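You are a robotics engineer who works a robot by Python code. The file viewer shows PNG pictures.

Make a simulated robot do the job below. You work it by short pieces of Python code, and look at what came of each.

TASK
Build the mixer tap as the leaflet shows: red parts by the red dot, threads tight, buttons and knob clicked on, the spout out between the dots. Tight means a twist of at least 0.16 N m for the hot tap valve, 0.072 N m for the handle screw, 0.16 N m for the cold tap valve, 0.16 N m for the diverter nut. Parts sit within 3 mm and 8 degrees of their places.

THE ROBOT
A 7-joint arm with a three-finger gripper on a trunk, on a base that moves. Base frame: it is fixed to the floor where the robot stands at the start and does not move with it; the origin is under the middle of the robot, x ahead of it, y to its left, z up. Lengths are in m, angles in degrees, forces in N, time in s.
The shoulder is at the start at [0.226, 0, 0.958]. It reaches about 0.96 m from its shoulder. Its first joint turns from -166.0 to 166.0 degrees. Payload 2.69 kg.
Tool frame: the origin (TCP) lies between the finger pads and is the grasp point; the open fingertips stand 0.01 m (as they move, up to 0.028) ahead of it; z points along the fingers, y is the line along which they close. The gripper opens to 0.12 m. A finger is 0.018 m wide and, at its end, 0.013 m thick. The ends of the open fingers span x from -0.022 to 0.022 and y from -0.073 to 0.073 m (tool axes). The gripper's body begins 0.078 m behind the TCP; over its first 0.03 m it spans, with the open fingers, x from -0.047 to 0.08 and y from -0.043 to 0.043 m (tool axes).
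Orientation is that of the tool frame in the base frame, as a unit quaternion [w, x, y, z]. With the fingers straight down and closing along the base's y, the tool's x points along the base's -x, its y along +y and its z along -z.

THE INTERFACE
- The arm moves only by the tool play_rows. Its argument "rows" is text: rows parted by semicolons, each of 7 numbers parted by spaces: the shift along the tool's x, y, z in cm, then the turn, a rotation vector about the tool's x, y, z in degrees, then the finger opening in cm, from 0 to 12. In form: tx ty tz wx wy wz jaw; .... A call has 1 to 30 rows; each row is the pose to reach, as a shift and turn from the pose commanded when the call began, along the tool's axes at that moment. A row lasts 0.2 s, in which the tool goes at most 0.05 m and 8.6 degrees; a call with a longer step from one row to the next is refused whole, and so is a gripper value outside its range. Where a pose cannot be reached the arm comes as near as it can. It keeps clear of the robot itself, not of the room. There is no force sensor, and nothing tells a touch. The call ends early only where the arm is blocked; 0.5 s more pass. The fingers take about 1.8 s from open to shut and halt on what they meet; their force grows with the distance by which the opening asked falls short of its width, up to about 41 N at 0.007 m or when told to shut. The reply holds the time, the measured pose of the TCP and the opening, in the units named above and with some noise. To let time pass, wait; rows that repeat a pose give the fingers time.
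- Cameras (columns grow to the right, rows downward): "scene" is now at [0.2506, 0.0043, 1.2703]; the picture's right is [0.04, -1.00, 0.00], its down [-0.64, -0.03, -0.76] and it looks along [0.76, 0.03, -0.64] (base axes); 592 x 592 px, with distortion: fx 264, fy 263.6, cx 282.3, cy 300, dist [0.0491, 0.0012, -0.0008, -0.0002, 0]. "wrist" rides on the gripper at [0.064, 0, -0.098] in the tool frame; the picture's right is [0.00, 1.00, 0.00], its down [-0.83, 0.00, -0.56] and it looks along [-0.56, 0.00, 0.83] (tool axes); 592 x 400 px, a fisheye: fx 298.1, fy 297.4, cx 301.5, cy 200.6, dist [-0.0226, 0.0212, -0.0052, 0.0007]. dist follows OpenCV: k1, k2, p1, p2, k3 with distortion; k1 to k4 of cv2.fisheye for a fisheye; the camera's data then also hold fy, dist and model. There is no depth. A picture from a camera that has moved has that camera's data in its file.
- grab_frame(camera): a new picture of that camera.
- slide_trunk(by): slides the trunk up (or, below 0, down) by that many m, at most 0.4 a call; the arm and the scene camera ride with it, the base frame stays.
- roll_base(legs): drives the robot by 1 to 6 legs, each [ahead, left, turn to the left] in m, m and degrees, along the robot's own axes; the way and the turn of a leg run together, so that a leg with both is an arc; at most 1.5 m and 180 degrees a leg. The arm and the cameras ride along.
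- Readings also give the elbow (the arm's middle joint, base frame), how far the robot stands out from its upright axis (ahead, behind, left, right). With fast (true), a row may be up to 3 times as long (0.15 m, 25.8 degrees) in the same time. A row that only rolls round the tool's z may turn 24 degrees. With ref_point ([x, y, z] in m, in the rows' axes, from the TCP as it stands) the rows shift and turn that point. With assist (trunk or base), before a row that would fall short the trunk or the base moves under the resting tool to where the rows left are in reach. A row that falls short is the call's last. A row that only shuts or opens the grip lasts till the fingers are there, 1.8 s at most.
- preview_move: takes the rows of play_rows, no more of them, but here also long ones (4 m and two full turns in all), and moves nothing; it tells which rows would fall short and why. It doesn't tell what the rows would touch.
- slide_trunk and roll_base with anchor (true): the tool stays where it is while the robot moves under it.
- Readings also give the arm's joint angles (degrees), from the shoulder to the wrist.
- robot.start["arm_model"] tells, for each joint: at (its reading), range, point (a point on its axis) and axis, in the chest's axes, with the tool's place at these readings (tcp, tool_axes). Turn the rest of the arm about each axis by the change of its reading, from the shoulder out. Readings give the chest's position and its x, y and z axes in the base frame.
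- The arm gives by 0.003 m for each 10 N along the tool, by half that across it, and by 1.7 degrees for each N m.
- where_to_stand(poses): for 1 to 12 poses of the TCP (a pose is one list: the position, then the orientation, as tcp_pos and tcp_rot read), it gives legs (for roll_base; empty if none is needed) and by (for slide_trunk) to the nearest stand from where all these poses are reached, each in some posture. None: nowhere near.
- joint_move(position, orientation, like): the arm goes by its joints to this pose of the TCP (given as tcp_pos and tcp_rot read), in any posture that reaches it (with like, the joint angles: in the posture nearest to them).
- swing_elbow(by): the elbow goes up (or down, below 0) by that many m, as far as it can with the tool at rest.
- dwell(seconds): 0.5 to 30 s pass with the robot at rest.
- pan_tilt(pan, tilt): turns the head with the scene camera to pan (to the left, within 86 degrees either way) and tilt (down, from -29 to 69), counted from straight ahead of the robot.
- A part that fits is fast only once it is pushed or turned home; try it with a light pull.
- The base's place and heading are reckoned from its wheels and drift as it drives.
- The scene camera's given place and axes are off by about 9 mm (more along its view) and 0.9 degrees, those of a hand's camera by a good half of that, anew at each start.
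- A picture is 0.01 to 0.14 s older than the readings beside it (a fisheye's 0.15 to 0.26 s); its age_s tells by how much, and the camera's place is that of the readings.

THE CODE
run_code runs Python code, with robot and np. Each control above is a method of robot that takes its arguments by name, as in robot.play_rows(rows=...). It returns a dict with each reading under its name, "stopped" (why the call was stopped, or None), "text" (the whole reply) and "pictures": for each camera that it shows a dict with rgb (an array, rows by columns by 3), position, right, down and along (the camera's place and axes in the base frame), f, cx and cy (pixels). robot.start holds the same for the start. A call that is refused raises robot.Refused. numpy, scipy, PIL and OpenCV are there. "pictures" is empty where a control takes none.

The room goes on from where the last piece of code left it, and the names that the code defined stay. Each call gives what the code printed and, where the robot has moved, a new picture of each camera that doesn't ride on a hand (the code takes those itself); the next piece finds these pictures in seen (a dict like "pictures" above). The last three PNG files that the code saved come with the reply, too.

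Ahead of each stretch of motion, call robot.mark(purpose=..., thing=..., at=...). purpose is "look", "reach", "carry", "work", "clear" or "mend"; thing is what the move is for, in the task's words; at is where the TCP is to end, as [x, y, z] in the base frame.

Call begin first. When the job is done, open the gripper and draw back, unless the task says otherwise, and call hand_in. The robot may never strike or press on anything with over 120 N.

Request:
begin()

```text
The code runs in /workdir/runs/start0.
t: 0.0
tcp_pos: [0.4531, -0.2203, 0.9985]
tcp_rot: [0.0, 0.0, 1.0, 0.0]
width: 0.1201
joint angles: [105.9, 103.5, -49.8, 120.1, -55.2, 115.2, -152.8]
elbow: [0.1567, -0.338, 1.0617]
trunk travel left (down, up): [-0.535, 0.079]
robot x, y, heading: [-0.0023, -0.0026, -0.0]
stands out: [0.503, 0.306, 0.306, 0.413]
chest position: [0.1248, -0.0003, 0.9578]
chest axes: [[1.0, 0.0, 0.0], [0.0, 1.0, 0.0], [0.0, 0.0, 1.0]]
head pan, tilt: [2.6, 40.1]
at 0 s; pictures: scene
```

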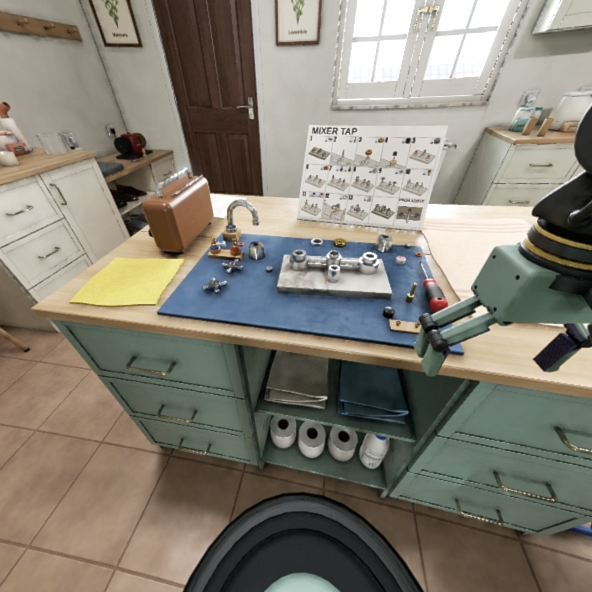

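```python
import json
from PIL import Image
s=robot.start
for k,v in s.items():
    if k!='pictures': print(k, v)
for k,v in s['pictures'].items():
    print(k,{a:b for a,b in v.items() if a!='rgb'})
r=robot.grab_frame(camera='scene')
im=Image.fromarray(r['pictures']['scene']['rgb'])
im.crop((280,110,460,240)).resize((1440,1040),Image.BICUBIC).save('a.png')
im.crop((190,190,470,360)).resize((1680,1020),Image.BICUBIC).save('b.png')
r=robot.grab_frame(camera='wrist')
print(r['text'])
Image.fromarray(r['pictures']['wrist']['rgb']).save('c.png')
```

```text
stopped None
text t: 0.0
tcp_pos: [0.4531, -0.2203, 0.9985]
tcp_rot: [0.0, 0.0, 1.0, 0.0]
width: 0.1201
joint angles: [105.9, 103.5, -49.8, 120.1, -55.2, 115.2, -152.8]
elbow: [0.1567, -0.338, 1.0617]
trunk travel left (down, up): [-0.535, 0.079]
robot x, y, heading: [-0.0023, -0.0026, -0.0]
stands out: [0.503, 0.306, 0.306, 0.413]
chest position: [0.1248, -0.0003, 0.9578]
chest axes: [[1.0, 0.0, 0.0], [0.0, 1.0, 0.0], [0.0, 0.0, 1.0]]
head pan, tilt: [2.6, 40.1]
t 0.0
tcp_pos [0.4531, -0.2203, 0.9985]
tcp_rot [0.0, 0.0, 1.0, 0.0]
width 0.1201
joint angles [105.9, 103.5, -49.8, 120.1, -55.2, 115.2, -152.8]
elbow [0.1567, -0.338, 1.0617]
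trunk travel left (down, up) [-0.535, 0.079]
robot x, y, heading [-0.0023, -0.0026, -0.0]
stands out [0.503, 0.306, 0.306, 0.413]
chest position [0.1248, -0.0003, 0.9578]
chest axes [[1.0, 0.0, 0.0], [0.0, 1.0, 0.0], [0.0, 0.0, 1.0]]
head pan, tilt [2.6, 40.1]
arm_model {'at': [105.91, 103.52, -49.83, 120.13, -55.16, 115.16, -152.81], 'range': [[-164.0, 164.0], [-66.0, 124.0], [-147.0, 147.0], [2.0, 147.0], [-164.0, 164.0], [-115.0, 115.0], [-172.0, 172.0]], 'point': [[0.1, 0.0, 0.1], [0.1, 0.0, 0.0], [0.0712, -0.101, 0.0252], [0.0314, -0.3389, 0.1063], [0.1298, -0.3209, 0.1735], [0.3269, -0.2197, 0.2776], [0.3269, -0.2197, 0.2076]], 'axis': [[0.0, 0.0, -1.0], [-0.9617, 0.2741, 0.0], [-0.2665, -0.9351, 0.2337], [-0.5714, 0.3486, 0.743], [0.8051, 0.4136, 0.4252], [-0.457, 0.8895, 0.0001], [0.0, 0.0001, -1.0]], 'slides': [False, False, False, False, False, False, False], 'tcp': [0.3269, -0.2197, 0.0422], 'tool_axes': [[-1.0, 0.0, 0.0], [0.0, 1.0, 0.0001], [0.0, 0.0001, -1.0]]}
scene {'position': array([0.2506, 0.0043, 1.2703]), 'right': array([ 0.0448, -0.999 ,  0.    ]), 'down': array([-0.6441, -0.0289, -0.7644]), 'along': array([ 0.7636,  0.0343, -0.6447]), 'f': 264.0, 'cx': 282.3, 'cy': 300.0, 'fy': 263.6, 'dist': array([ 0.0491,  0.0012, -0.0008, -0.0002,  0.    ]), 'model': 'radial', 'age_s': 0.033}
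wrist {'position': array([ 0.3901, -0.2189,  1.0962]), 'right': array([-3.6e-03,  1.0e+00,  3.0e-04]), 'down': array([0.8303, 0.0029, 0.5573]), 'along': array([ 0.5573,  0.0022, -0.8304]), 'f': 298.1, 'cx': 301.5, 'cy': 200.6, 'fy': 297.4, 'dist': array([-0.0226,  0.0212, -0.0052,  0.0007]), 'model': 'fisheye', 'age_s': 0.249}
taken
at 0 s; pictures: a.png, b.png, c.png
```

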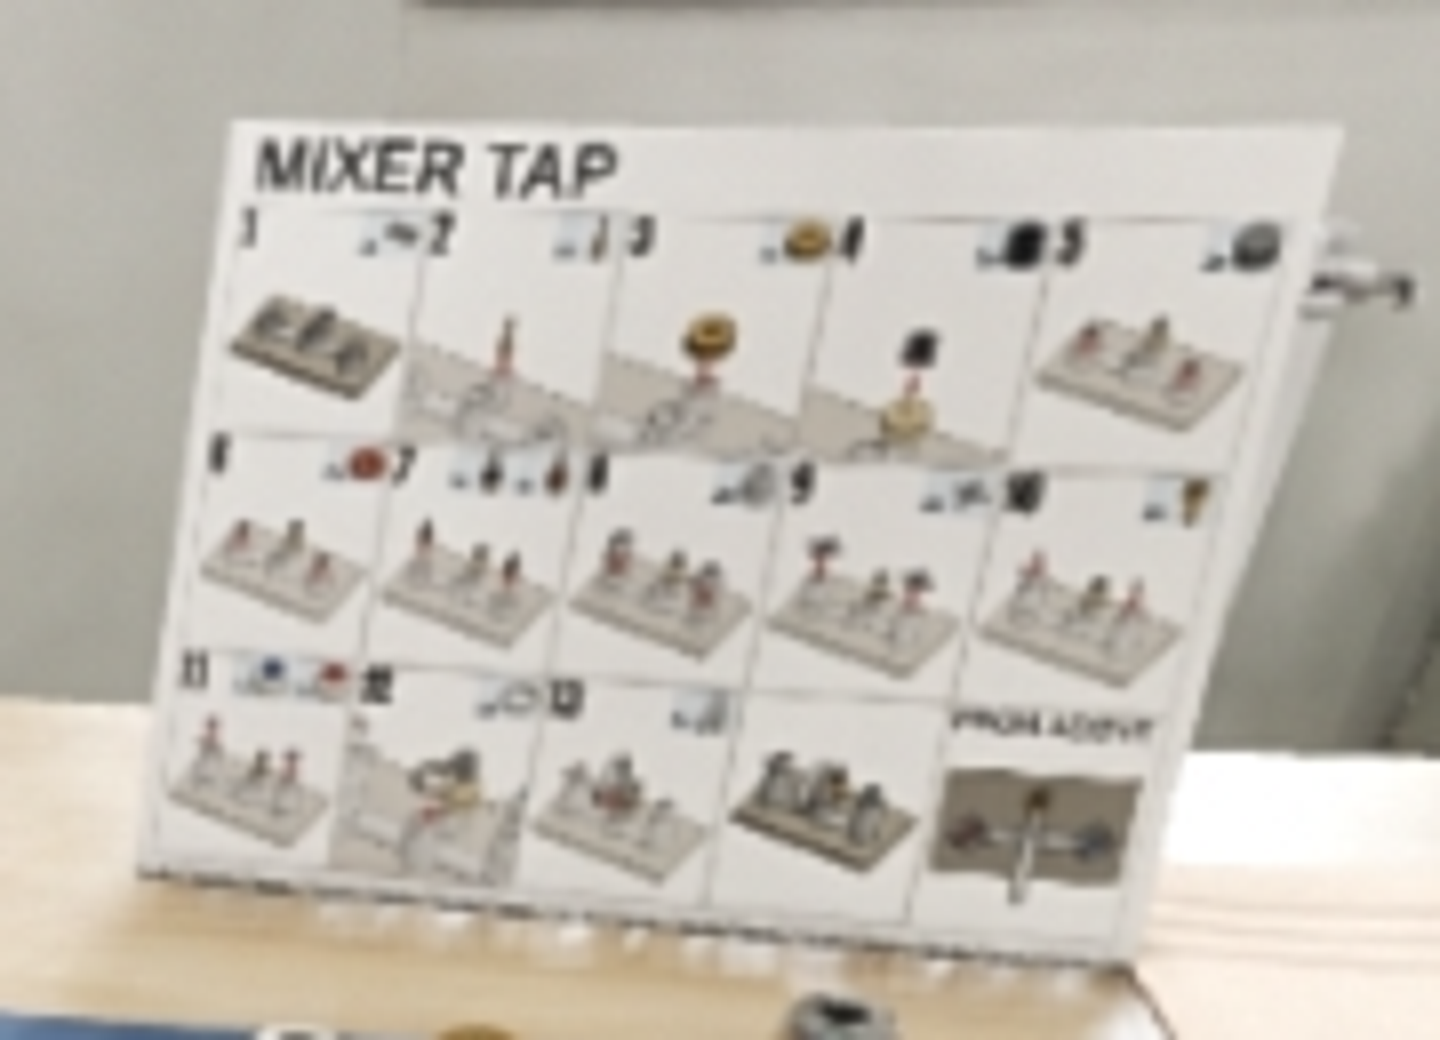

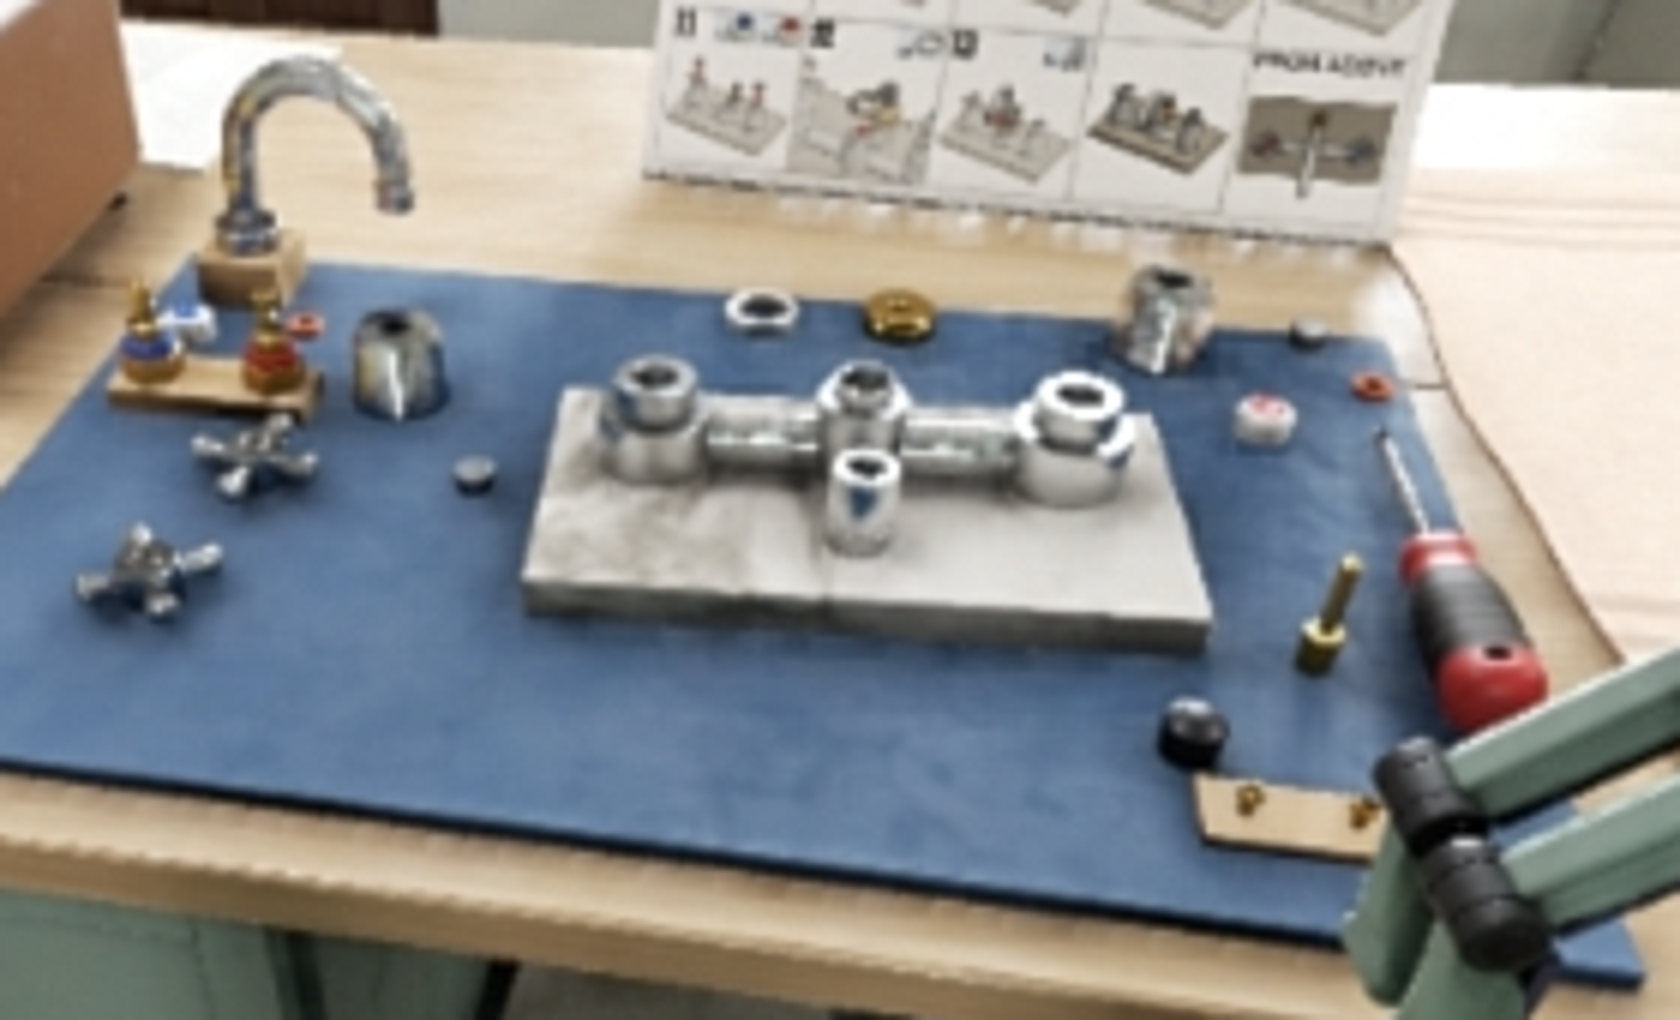

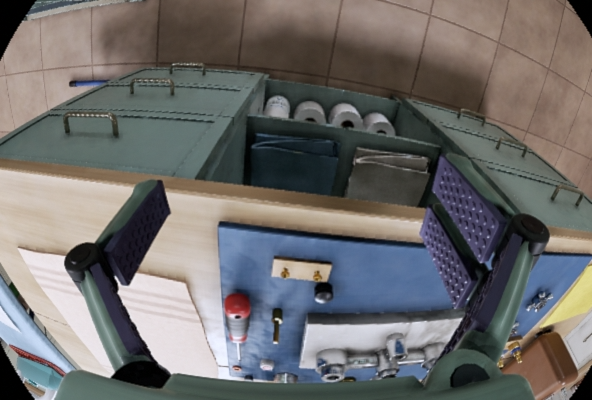

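```python
import time, cv2
lib = r'''
import numpy as np, cv2, time
from PIL import Image, ImageDraw
from scipy.spatial.transform import Rotation as Rot, Slerp
np.set_printoptions(precision=4, suppress=True, linewidth=160)
def q2R(q): return Rot.from_quat([q[1],q[2],q[3],q[0]]).as_matrix()
def R2q(R):
    x,y,z,w=Rot.from_matrix(R).as_quat(); return [w,x,y,z]
def camR(p): 
    M=np.array([p['right'],p['down'],p['along']]).T
    u,s,vt=np.linalg.svd(M); return u@vt
def Kof(p): return np.array([[p['f'],0,p['cx']],[0,p['fy'],p['cy']],[0,0,1.]])
def unproj_c(p,uv):
    uv=np.array(uv,float).reshape(-1,1,2)
    if p['model']=='fisheye':
        x=(uv[:,0,0]-p['cx'])/p['f']; y=(uv[:,0,1]-p['cy'])/p['fy']
        td=np.hypot(x,y); th=td.copy(); k=p['dist']
        for i in range(20):
            th=td/(1+k[0]*th**2+k[1]*th**4+k[2]*th**6+k[3]*th**8)
        s=np.sin(th)/np.maximum(td,1e-9)
        d=np.c_[x*s,y*s,np.cos(th)]
    else:
        n=cv2.undistortPoints(uv,Kof(p),np.array(p['dist']))[:,0]
        d=np.c_[n,np.ones(len(n))]; d/=np.linalg.norm(d,axis=1)[:,None]
    return d
def proj_c(p,X):
    X=np.atleast_2d(X)
    if p['model']=='fisheye':
        r=np.hypot(X[:,0],X[:,1]); th=np.arctan2(r,X[:,2]); k=p['dist']
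        td=th*(1+k[0]*th**2+k[1]*th**4+k[2]*th**6+k[3]*th**8)
        s=td/np.maximum(r,1e-12)
        return np.c_[p['cx']+p['f']*X[:,0]*s,p['cy']+p['fy']*X[:,1]*s]
    x=X[:,0]/X[:,2]; y=X[:,1]/X[:,2]; k1,k2,p1,p2,k3=p['dist']; r2=x*x+y*y
    g=1+k1*r2+k2*r2**2+k3*r2**3
    return np.c_[p['cx']+p['f']*(x*g+2*p1*x*y+p2*(r2+2*x*x)),p['cy']+p['fy']*(y*g+p1*(r2+2*y*y)+2*p2*x*y)]
def rays(p,uv): return unproj_c(p,uv)@camR(p).T
def proj(p,X): return proj_c(p,(np.atleast_2d(X)-p['position'])@camR(p))
def onz(p,uv,z):
    d=rays(p,uv); t=(z-p['position'][2])/d[:,2]; r=p['position']+d*t[:,None]
    return r[0] if len(r)==1 else r
def tri(obs):
    A=np.zeros((3,3)); b=np.zeros(3)
    for p,uv in obs:
        d=rays(p,uv)[0]; M=np.eye(3)-np.outer(d,d); A+=M; b+=M@p['position']
    X=np.linalg.solve(A,b)
    return X,[np.round(proj(p,X)[0]-uv,1) for p,uv in obs]
'''
open('lib1.py','w').write(lib); exec(lib)
def grab(cam,n=4):
    acc=0;ps=[];tp=[];tq=[];ws=[]
    for i in range(n):
        r=robot.grab_frame(camera=cam); p=r['pictures'][cam]
        acc=acc+p['rgb'].astype(np.float32); ps.append(p)
        if 'tcp_pos' in r: tp.append(r['tcp_pos']);tq.append(r['tcp_rot'])
    o=dict(ps[-1]); o['rgb']=acc/n
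    for k in ['position','right','down','along']: o[k]=np.mean([q[k] for q in ps],0)
    return o
t0=time.time()
r=robot.grab_frame(camera='scene'); print(r.keys(), time.time()-t0)
S0=grab('scene',12); W0=grab('wrist',8)
print(time.time()-t0)
def crop(p,box,sc,name,gamma=1.0,ticks=True):
    a=p['rgb'] if isinstance(p,dict) else p
    x0,y0,x1,y1=[int(v) for v in box]
    M=np.array([[1/sc,0,x0+0.5/sc-0.5],[0,1/sc,y0+0.5/sc-0.5]])
    o=cv2.warpAffine(np.float32(a),M,(int((x1-x0)*sc),int((y1-y0)*sc)),flags=cv2.INTER_LANCZOS4|cv2.WARP_INVERSE_MAP)
    o=255*(np.clip(o,0,255)/255)**gamma
    im=Image.fromarray(o.astype(np.uint8))
    if ticks:
        d=ImageDraw.Draw(im); st=10 if sc>=4 else 50
        for x in range((x0//st+1)*st,x1,st):
            X=(x-x0+0.5)*sc-0.5; d.line([X,0,X,6],fill=(255,255,0)); d.text((X+2,6),str(x),fill=(255,255,0))
        for y in range((y0//st+1)*st,y1,st):
            Y=(y-y0+0.5)*sc-0.5; d.line([0,Y,6,Y],fill=(255,255,0)); d.text((8,Y-4),str(y),fill=(255,255,0))
    if name: im.save(name)
    return im
crop(S0,(290,120,455,235),8,'a.png',ticks=False)
crop(W0,(200,210,560,400),4,'b.png')
```

```text
dict_keys(['stopped', 'text', 'taken', 'pictures']) 1.3780879974365234
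13.476467847824097
at 0 s; pictures: a.png, b.png
```

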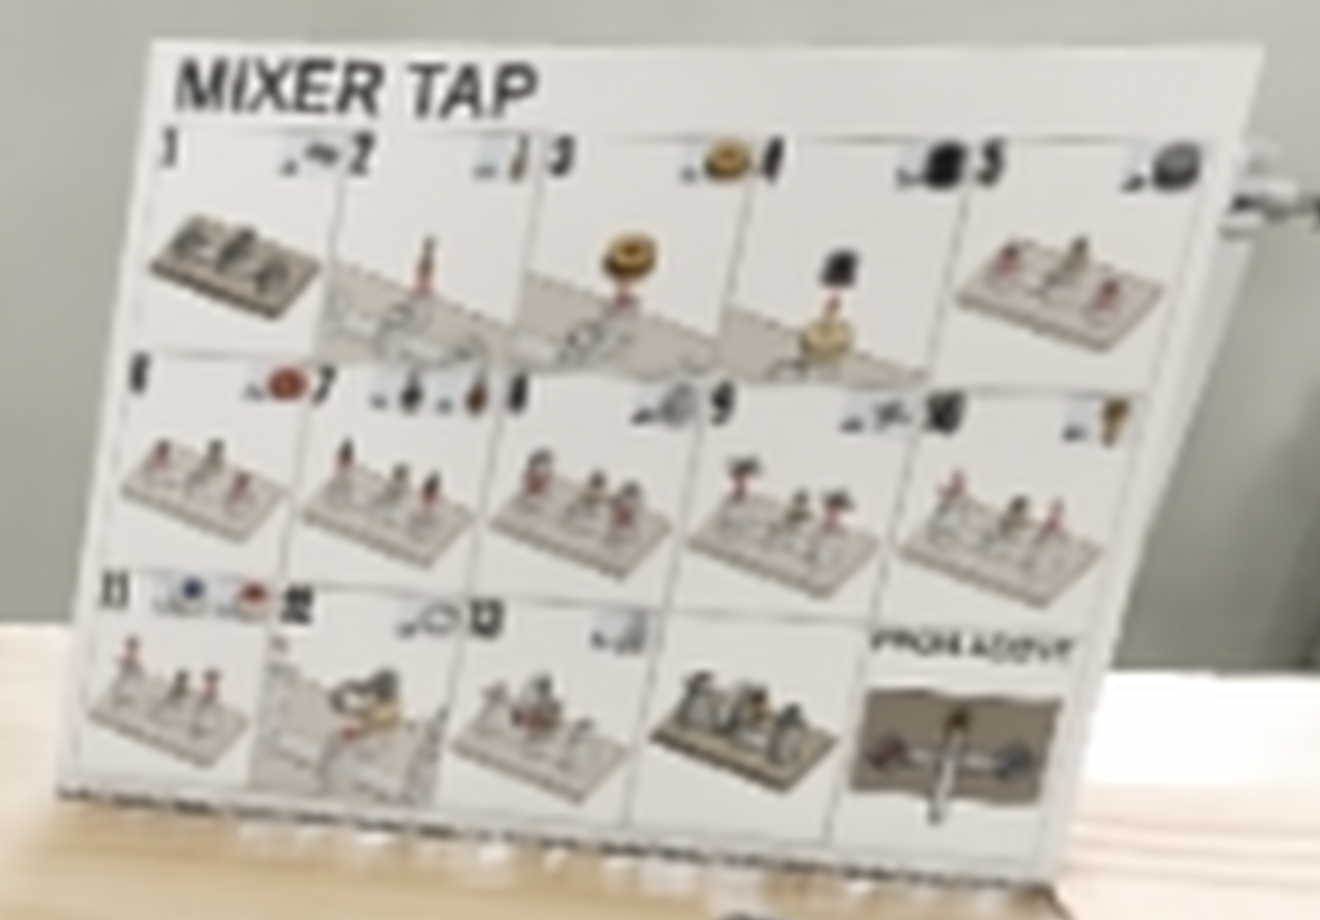

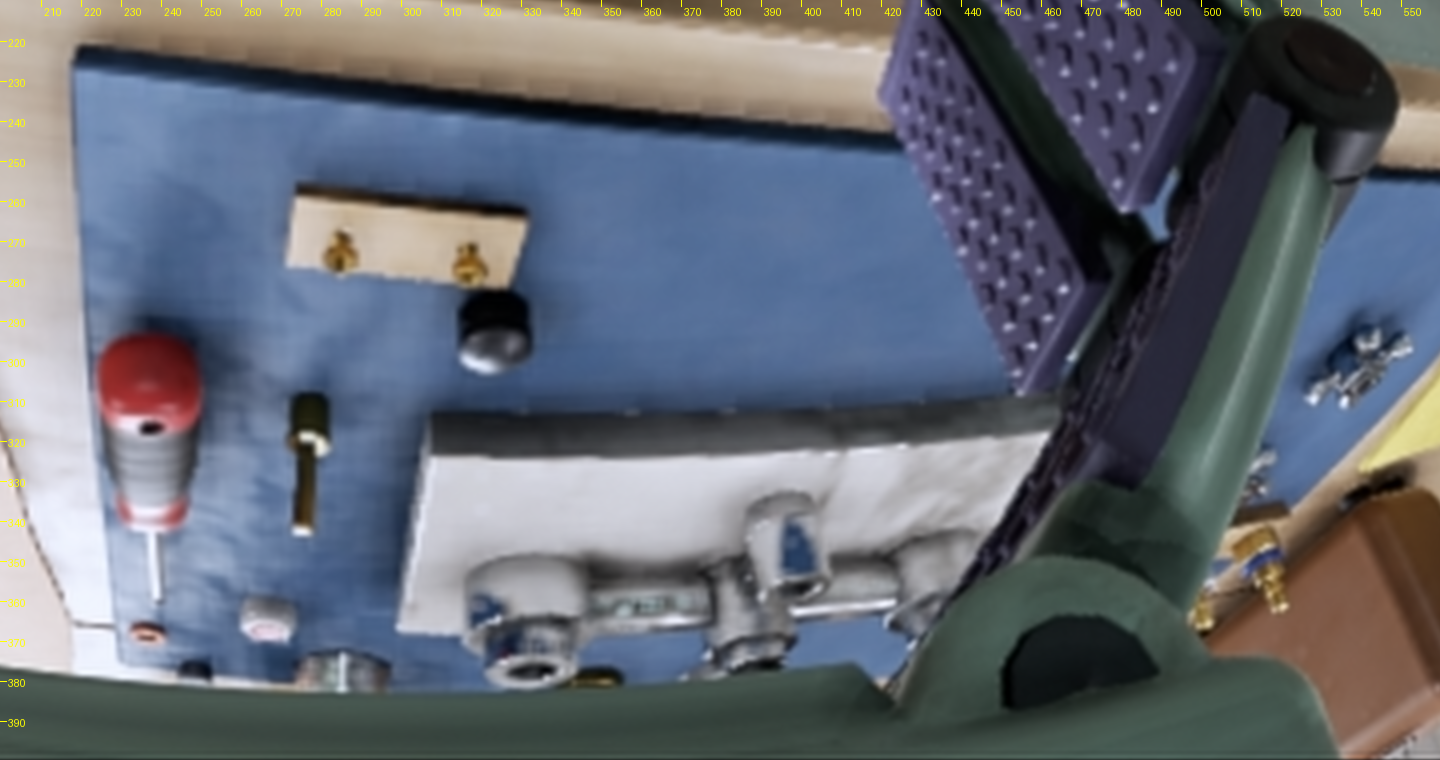

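```python
def sc(u,v): return np.array([u/6+190-.5,v/6+190-.5])
pairs={'matcorner':(sc(1643,968),(218.5,226)),'slab':(sc(1210,620),(307.5,323.3)),'stemtop':(sc(1352,562),(275.3,341.5)),
'knob':(sc(1194,715),(323,297)),'rport':(sc(1078,395),(332.5,377)),'screw1':(sc(1249,795),(317,276.5)),'redbtn':(sc(1267,405),(266.5,367)),'washer':(sc(1374,383),(236.5,368))}
for k,(a,b) in pairs.items(): print(k,*tri([(S0,a),(W0,np.array(b))]))
print(robot.grab_frame(camera='scene')['taken'])
crop(S0,(195,195,335,305),10,'a.png'); crop(S0,(300,220,470,360),8,'b.png')
```

```text
matcorner [ 0.5531 -0.2895  0.905 ] [array([0.8, 4. ]), array([0.5, 7.6])]
slab [ 0.7134 -0.2121  0.8996] [array([-1.1,  3.3]), array([-1.5,  5.7])]
stemtop [ 0.711  -0.2511  0.9285] [array([-1.8,  3.6]), array([-2.3,  6.1])]
knob [ 0.663  -0.195   0.8966] [array([-0.8,  3.7]), array([-1.1,  6.8])]
rport [ 0.8114 -0.1756  0.9353] [array([-1.6,  3.1]), array([-1.9,  4.9])]
screw1 [ 0.6246 -0.2029  0.8979] [array([-0.4,  3.5]), array([-0.7,  6.5])]
redbtn [ 0.8806 -0.2805  0.8899] [array([-1.9,  3.3]), array([-2.2,  4.7])]
washer [ 0.9184 -0.3414  0.8799] [array([-2.3,  3.2]), array([-2.5,  4.4])]
at 0 s; pictures: a.png, b.png
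```

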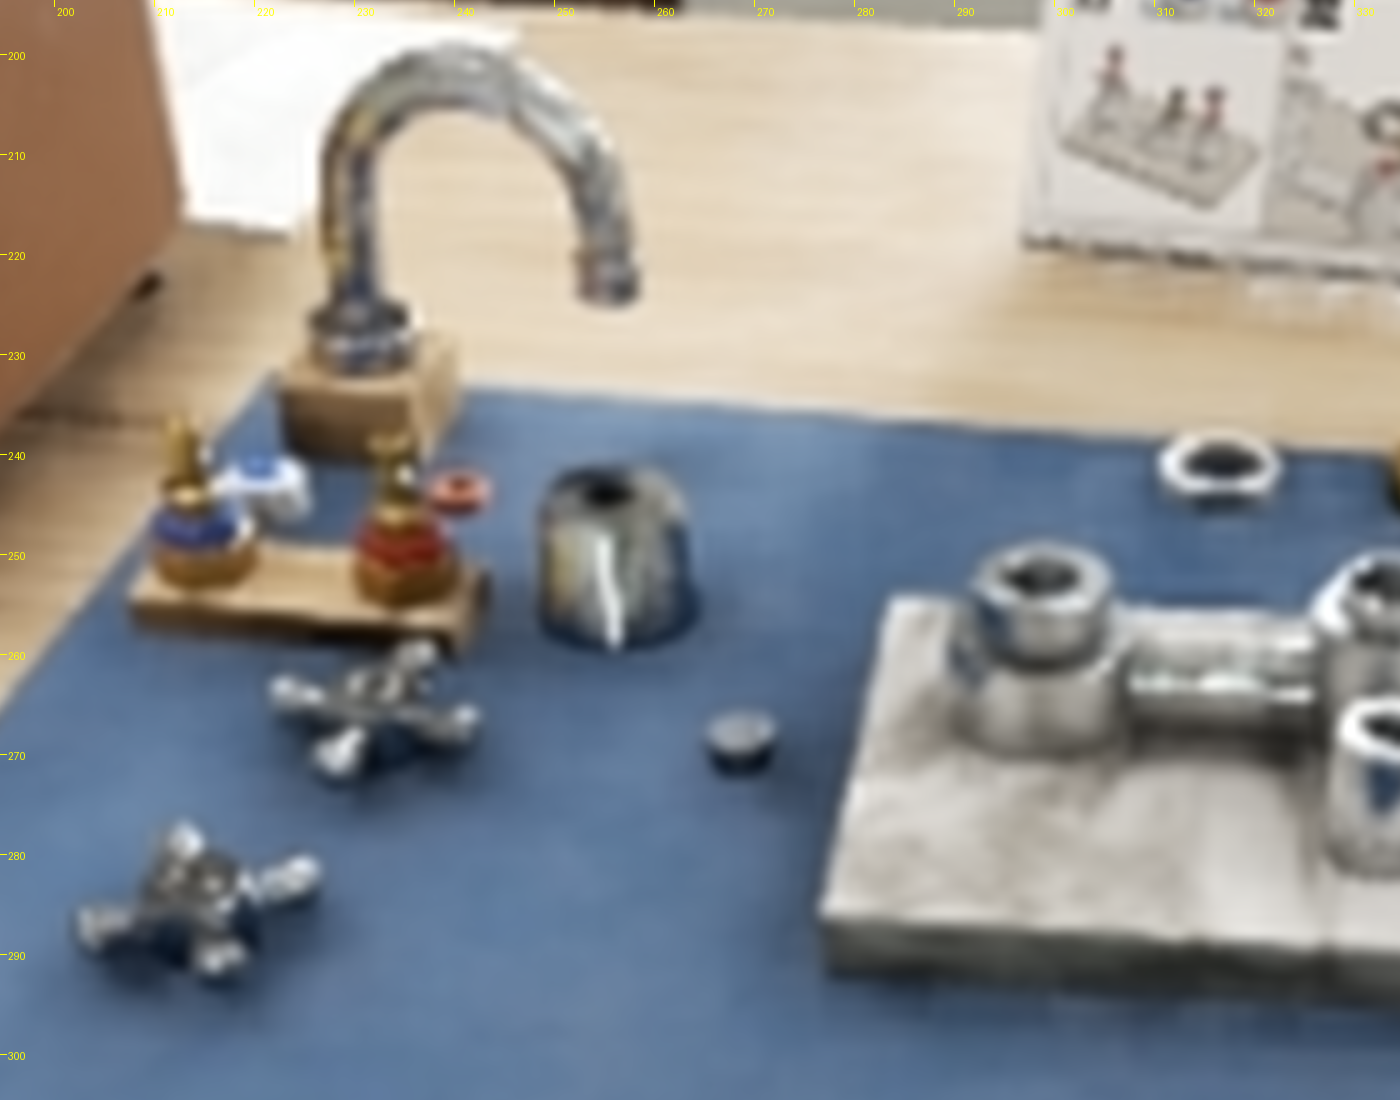

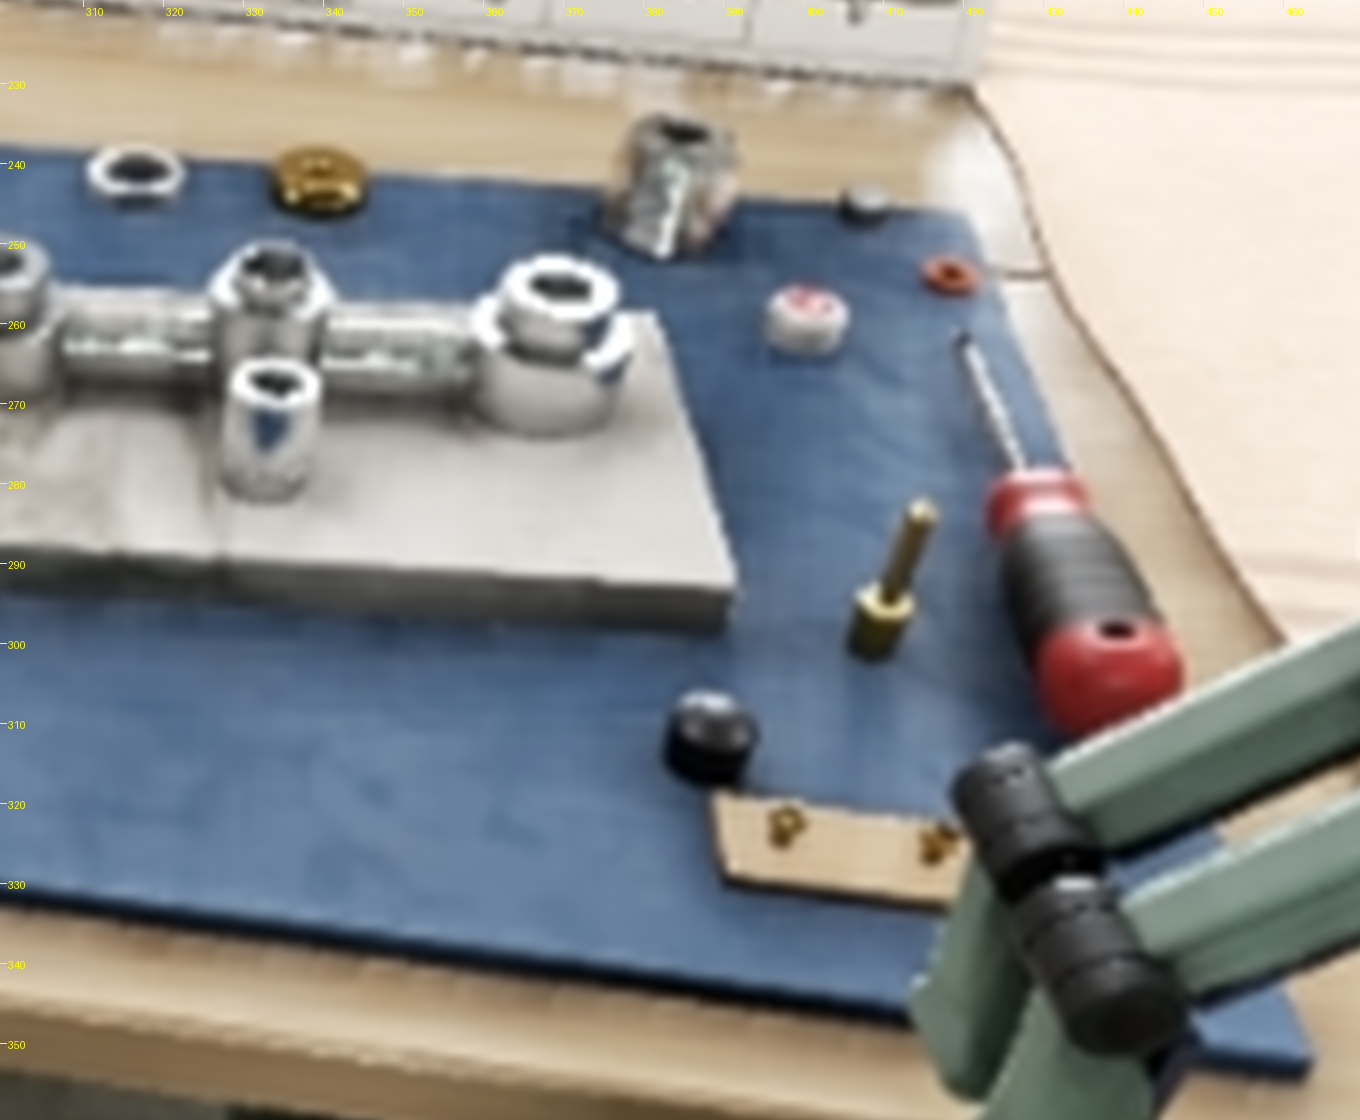

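```python
P={'spout':((230.5,230),.92),'bluevalve':((214,251),.91),'redvalve':((235,253),.91),'bluebtn':((221,244),.89),'washerL':((240.5,244),.885),'shroudL':((256.5,255),.885),
'handle1':((232.5,265),.895),'handle2':((214,285),.895),'discL':((268.5,269),.885),'ring':((316.5,241.5),.885),'nut':((339.5,243),.885),'shroudR':((382.5,248),.885),
'discR':((407.5,245.5),.885),'washerR':((418,254),.885),'redbtn':((400.5,260),.89),'sdtip':((420,262),.885),'sdend':((440,306),.895),'div':((408.5,300),.885),'knob':((388,314),.885),
'screw1':((398,322),.9),'screw2':((417,324.5),.9),'portL':((298.5,252.5),.935),'portC':((333.5,253),.935),'portR':((369.5,255.5),.935),'portD':((334,267.3),.93),
'leafBL':((297,219),.88),'leafBR':((421,231),.88),'edge1':((35,309),.88),'edge2':((590,388),.88),'edge3':((300,347),.88),'toaster':((185,250),.88)}
for k,(uv,z) in P.items(): print(k,onz(S0,uv,z))
print('cabinet foot',onz(S0,(262,466),0),onz(S0,(390,494),0),onz(S0,(160,445),0))
lib2=r'''
AM=robot.start['arm_model']
def fk(q,all_=False):
    R=np.eye(3); t=np.zeros(3); pts=[];axs=[]
    for i in range(7):
        a=np.array(AM['axis'][i]); a=a/np.linalg.norm(a); p=np.array(AM['point'][i])
        pts.append(R@p+t); axs.append(R@a)
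        Ri=Rot.from_rotvec(a*np.radians(q[i]-AM['at'][i])).as_matrix()
        t=t+R@(p-Ri@p); R=R@Ri
    P=R@np.array(AM['tcp'])+t; Q=R@np.array(AM['tool_axes']).T
    return (P,Q,np.array(pts),np.array(axs)) if all_ else (P,Q)
'''
exec(lib2)
for q in ([0]*7,[0,90,0,0,0,0,0]):
    a=fk(q,True); print(a[0]);print(a[2]);print(a[3])
```

```text
spout [0.982  0.1915 0.92  ]
bluevalve [0.874  0.2166 0.91  ]
redvalve [0.8665 0.1585 0.91  ]
bluebtn [0.9505 0.2177 0.89  ]
washerL [0.9628 0.1622 0.885 ]
shroudL [0.9013 0.1066 0.885 ]
handle1 [0.8309 0.1603 0.895 ]
handle2 [0.7427 0.1874 0.895 ]
discL [0.8317 0.0667 0.885 ]
ring [ 0.9891 -0.0672  0.885 ]
nut [ 0.9821 -0.136   0.885 ]
shroudR [ 0.9555 -0.2569  0.885 ]
discR [ 0.9725 -0.3327  0.885 ]
washerR [ 0.9238 -0.3463  0.885 ]
redbtn [ 0.8819 -0.2855  0.89  ]
sdtip [ 0.8815 -0.3374  0.885 ]
sdend [ 0.6901 -0.3094  0.895 ]
div [ 0.7195 -0.2575  0.885 ]
knob [ 0.6709 -0.2005  0.885 ]
screw1 [ 0.6322 -0.2059  0.9   ]
screw2 [ 0.6271 -0.24    0.9   ]
portL [ 0.8337 -0.0101  0.935 ]
portC [ 0.8347 -0.0969  0.935 ]
portR [ 0.8258 -0.183   0.935 ]
portD [ 0.7776 -0.093   0.93  ]
leafBL [ 1.1648 -0.0073  0.88  ]
leafBR [ 1.0801 -0.409   0.88  ]
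edge1 [0.6592 0.5471 0.88  ]
edge2 [ 0.5196 -0.4669  0.88  ]
edge3 [ 0.5765 -0.0146  0.88  ]
toaster [0.9269 0.3195 0.88  ]
cabinet foot [0.6617 0.1086 0.    ] [ 0.5939 -0.4027  0.    ] [0.7284 0.5706 0.    ]
[ 0.0999 -0.0001 -0.9555]
[[ 0.1     0.      0.1   ]
 [ 0.1     0.      0.    ]
 [ 0.0999 -0.     -0.108 ]
 [ 0.1352 -0.0001 -0.36  ]
 [ 0.1    -0.0001 -0.4753]
 [ 0.0999 -0.0001 -0.7201]
 [ 0.0999 -0.0001 -0.7901]]
[[ 0.      0.     -1.    ]
 [ 0.     -1.      0.    ]
 [-0.0001  0.     -1.    ]
 [ 0.     -1.      0.    ]
 [-0.0001 -0.0001 -1.    ]
 [ 0.0001 -1.      0.0001]
 [-0.0001 -0.0001 -1.    ]]
[ 1.0555 -0.0001 -0.0001]
[[ 0.1     0.      0.1   ]
 [ 0.1     0.      0.    ]
 [ 0.208  -0.     -0.0001]
 [ 0.46   -0.0001  0.0352]
 [ 0.5753 -0.0001 -0.    ]
 [ 0.8201 -0.     -0.0001]
 [ 0.8901 -0.     -0.0001]]
[[ 0.      0.     -1.    ]
 [ 0.     -1.      0.    ]
 [ 1.      0.     -0.0001]
 [-0.     -1.      0.    ]
 [ 1.     -0.0001 -0.0001]
 [-0.0001 -1.      0.0001]
 [ 1.     -0.0001 -0.0001]]
at 0 s; pictures: none, as the robot has not moved
```

```python
robot.mark(purpose='reach',thing='diverter stem (stand at the counter)',at=[0.653,-0.22,1.073])
r=robot.slide_trunk(by=0.075); print(r['text'])
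r=robot.roll_base(legs=[[0.2,0,0]]); print(r['text'])
last=r
S1=grab('scene',4); W1=grab('wrist',4)
print({a:b for a,b in W1.items() if a!='rgb'})
crop(W1,(0,0,592,400),2,'a.png')
```

```text
t: 1.5
tcp_pos: [0.4533, -0.22, 1.0737]
tcp_rot: [0.0, 0.0, 1.0, 0.0]
width: 0.1201
joint angles: [105.9, 103.3, -49.8, 120.3, -55.3, 115.2, -152.7]
elbow: [0.1561, -0.3407, 1.1367]
trunk travel left (down, up): [-0.61, 0.004]
robot x, y, heading: [-0.0023, -0.0026, -0.0]
stands out: [0.503, 0.306, 0.306, 0.414]
chest position: [0.1256, -0.0002, 1.0325]
chest axes: [[1.0, 0.0, -0.0002], [0.0, 1.0, 0.0], [0.0002, 0.0, 1.0]]
head pan, tilt: [2.6, 40.1]
t: 3.4
tcp_pos: [0.6521, -0.2172, 1.0738]
tcp_rot: [0.0, 0.0, 1.0, 0.0]
width: 0.1201
joint angles: [105.9, 103.4, -49.8, 120.2, -55.2, 115.2, -152.7]
elbow: [0.3567, -0.3388, 1.1383]
trunk travel left (down, up): [-0.61, 0.003]
robot x, y, heading: [0.2001, -0.002, -0.1]
stands out: [0.503, 0.306, 0.306, 0.414]
chest position: [0.3252, 0.002, 1.0331]
chest axes: [[1.0, 0.0009, -0.0002], [-0.0009, 1.0, 0.0], [0.0002, 0.0, 1.0]]
head pan, tilt: [2.6, 40.2]
{'position': array([ 0.59 , -0.217,  1.172]), 'right': array([-0.0058,  1.    , -0.0007]), 'down': array([0.8311, 0.0052, 0.5559]), 'along': array([ 0.5559,  0.0026, -0.8312]), 'f': 298.1, 'cx': 301.5, 'cy': 200.6, 'fy': 297.4, 'dist': array([-0.0226,  0.0212, -0.0052,  0.0007]), 'model': 'fisheye', 'age_s': 0.248}
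at 3 s; pictures: scene, a.png
```

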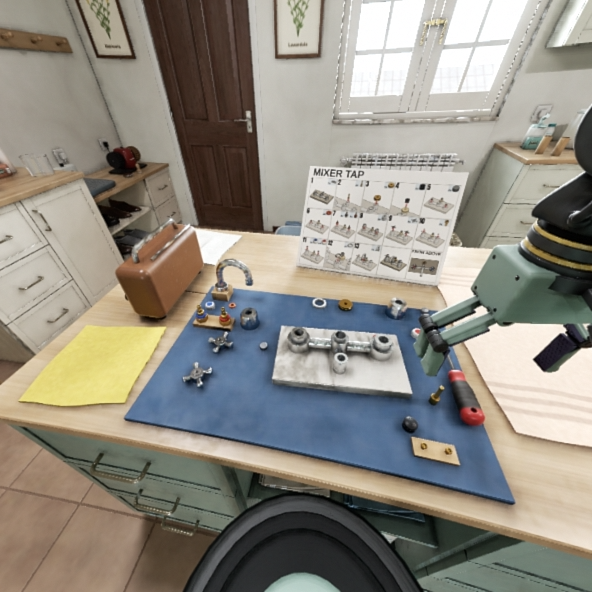

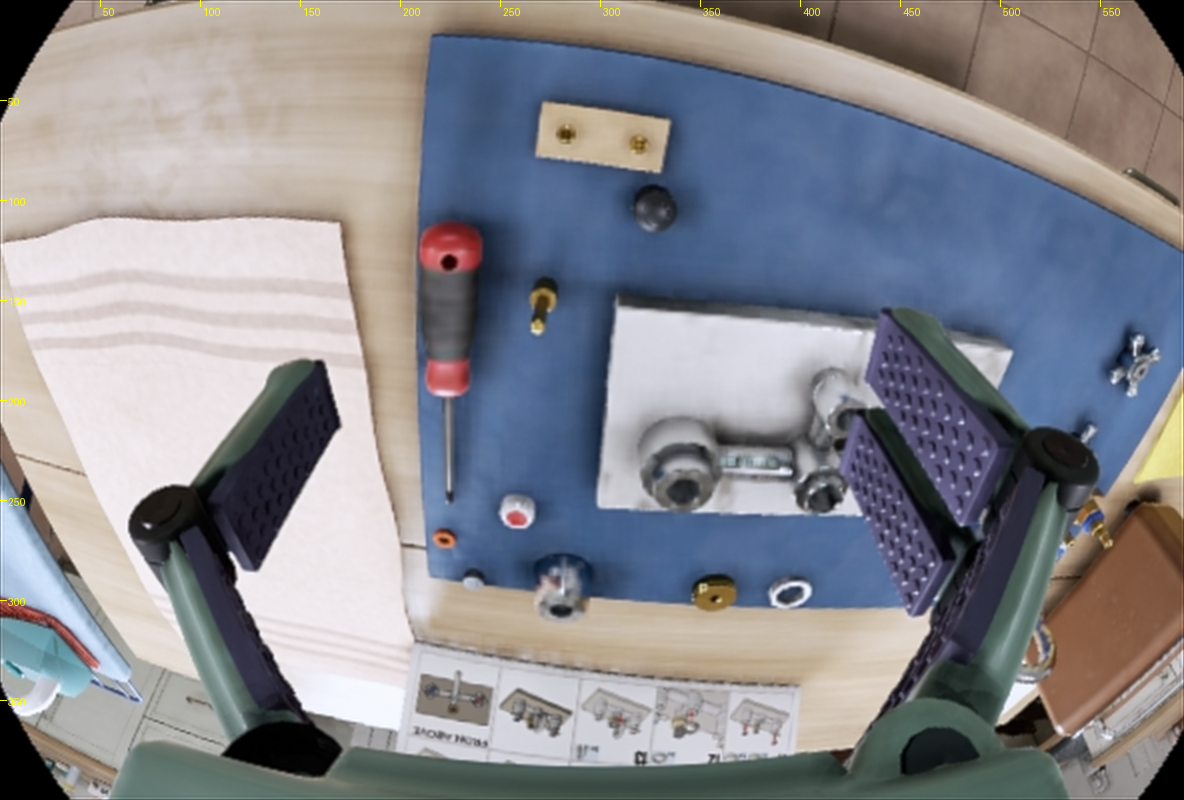

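```python
for i in range(3):
    r=robot.grab_frame(camera='wrist'); print(r['text'], r['taken'], {a:b for a,b in r['pictures']['wrist'].items() if a in('position','right','along','down')})
print({a:b for a,b in S1.items() if a!='rgb'})
print({a:b for a,b in seen['scene'].items() if a!='rgb'})
crop(S1,(292,160,472,292),8,'a.png',ticks=False)
crop(W1,(200,40,440,390),4,None,ticks=False).rotate(180).save('b.png')
```

```text
taken  {'position': array([ 0.59 , -0.217,  1.172]), 'right': array([-0.0058,  1.    , -0.0007]), 'down': array([0.8311, 0.0052, 0.5559]), 'along': array([ 0.5559,  0.0026, -0.8312])}
taken  {'position': array([ 0.59 , -0.217,  1.172]), 'right': array([-0.0058,  1.    , -0.0007]), 'down': array([0.8311, 0.0052, 0.5559]), 'along': array([ 0.5559,  0.0026, -0.8312])}
taken  {'position': array([ 0.59 , -0.217,  1.172]), 'right': array([-0.0058,  1.    , -0.0007]), 'down': array([0.8311, 0.0052, 0.5559]), 'along': array([ 0.5559,  0.0026, -0.8312])}
{'position': array([0.45  , 0.0059, 1.3456]), 'right': array([ 0.0457, -0.999 ,  0.    ]), 'down': array([-0.6443, -0.0294, -0.7642]), 'along': array([ 0.7634,  0.0349, -0.645 ]), 'f': 264.0, 'cx': 282.3, 'cy': 300.0, 'fy': 263.6, 'dist': array([ 0.0491,  0.0012, -0.0008, -0.0002,  0.    ]), 'model': 'radial', 'age_s': 0.032}
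{'position': array([0.45  , 0.0059, 1.3456]), 'right': array([ 0.0457, -0.999 ,  0.    ]), 'down': array([-0.6443, -0.0294, -0.7642]), 'along': array([ 0.7634,  0.0349, -0.645 ]), 'f': 264.0, 'cx': 282.3, 'cy': 300.0, 'fy': 263.6, 'dist': array([ 0.0491,  0.0012, -0.0008, -0.0002,  0.    ]), 'model': 'radial', 'age_s': 0.032}
at 3 s; pictures: a.png, b.png
```

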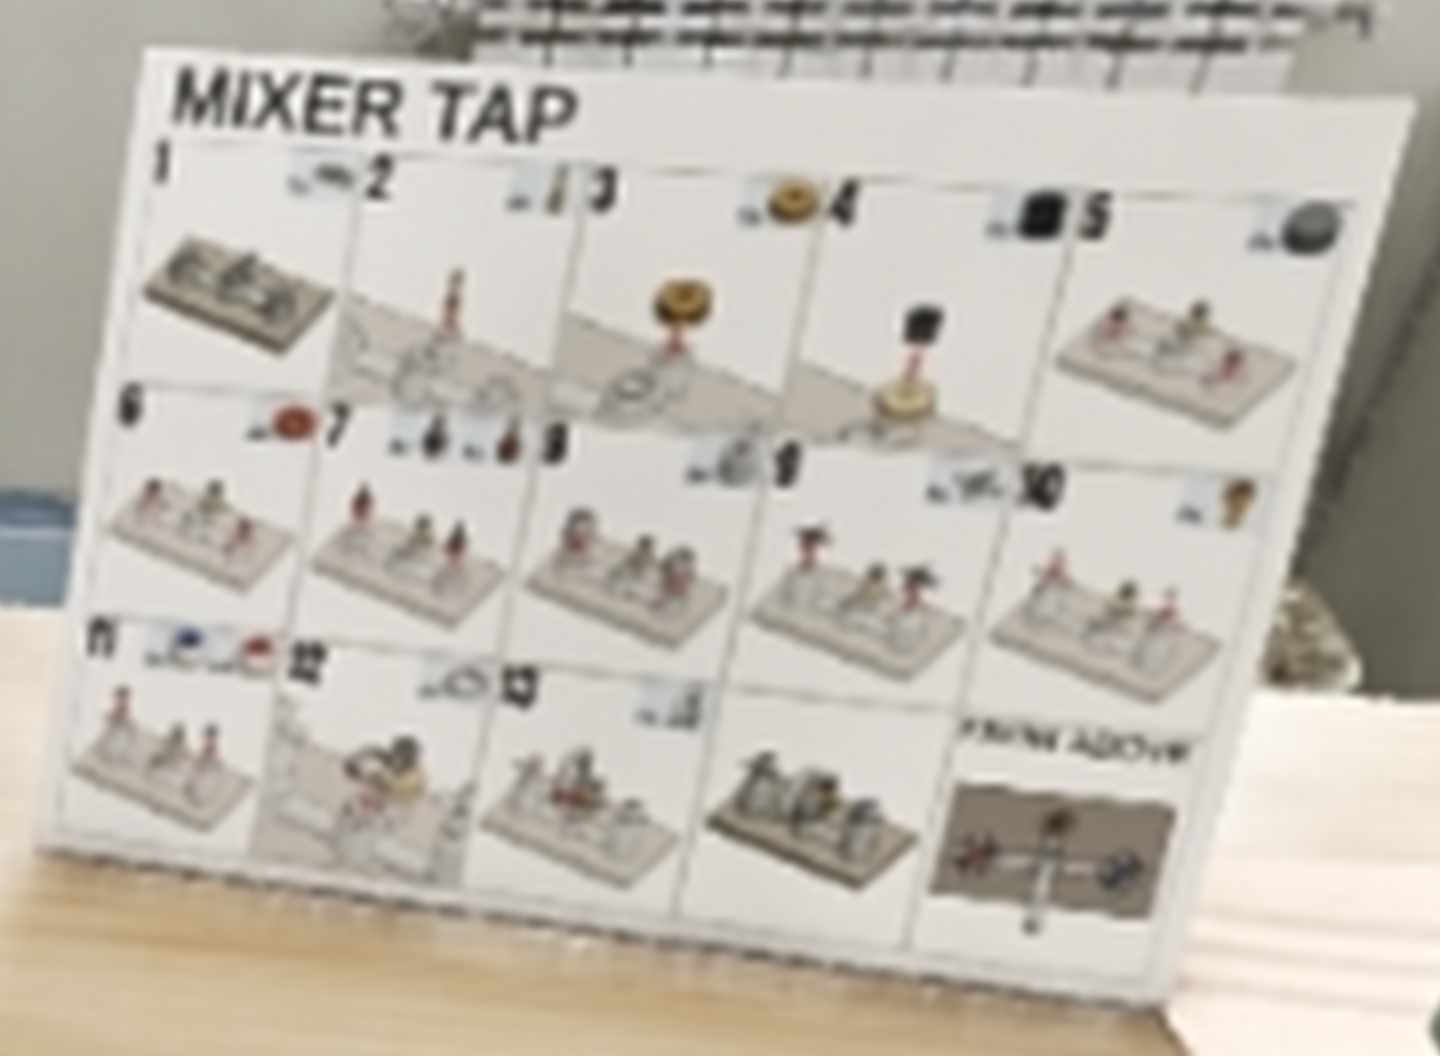

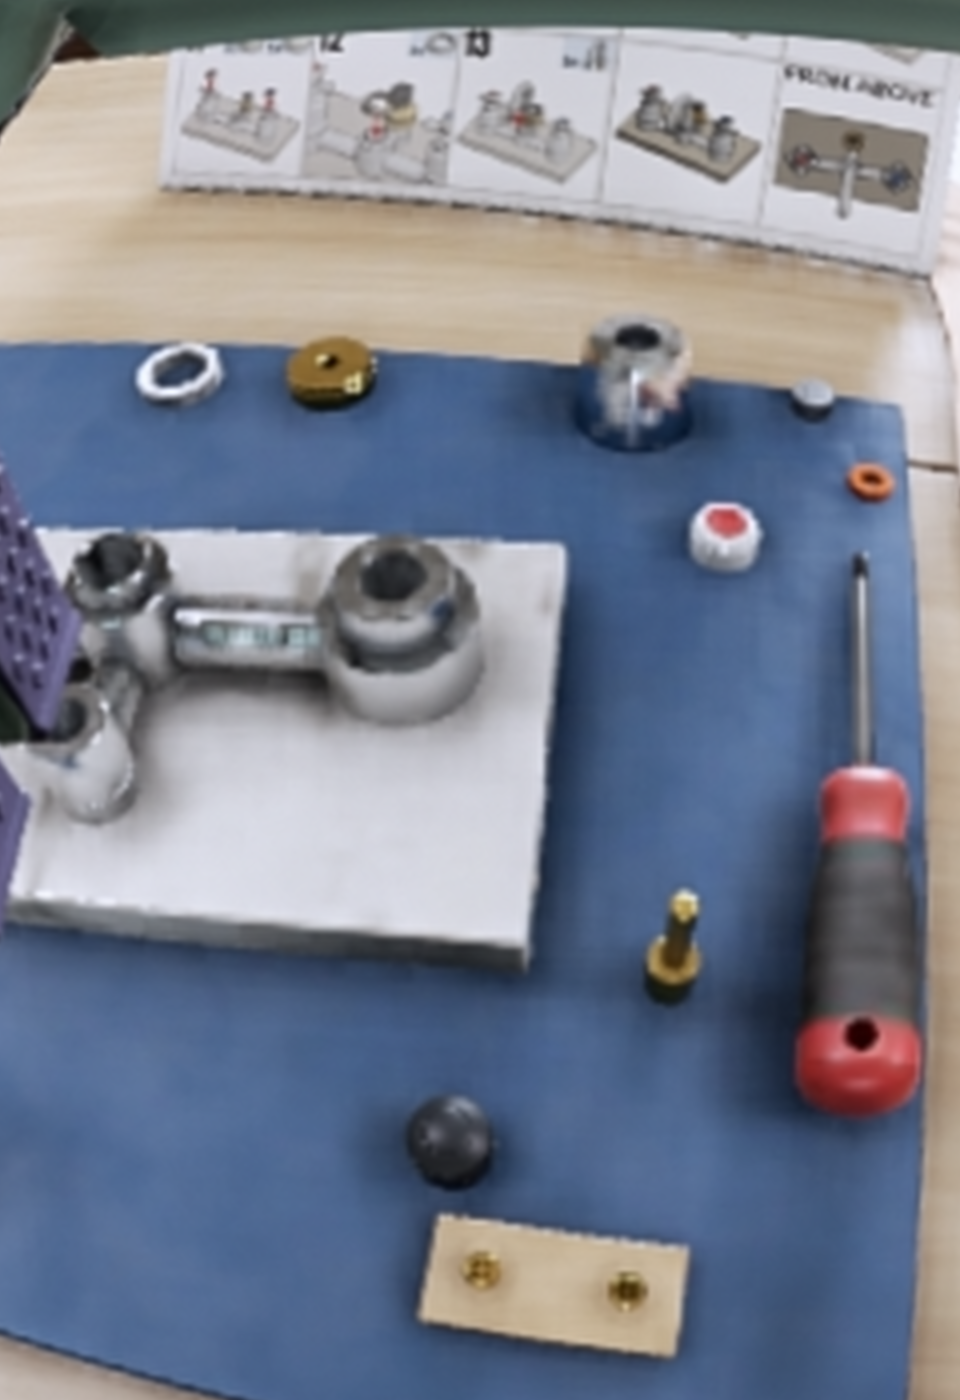

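```python
crop(W1,(90,170,190,295),8,'a.png',gamma=0.7)
crop(W1,(410,145,520,315),6,'b.png',gamma=0.7)
```

```text
at 3 s; pictures: a.png, b.png
```

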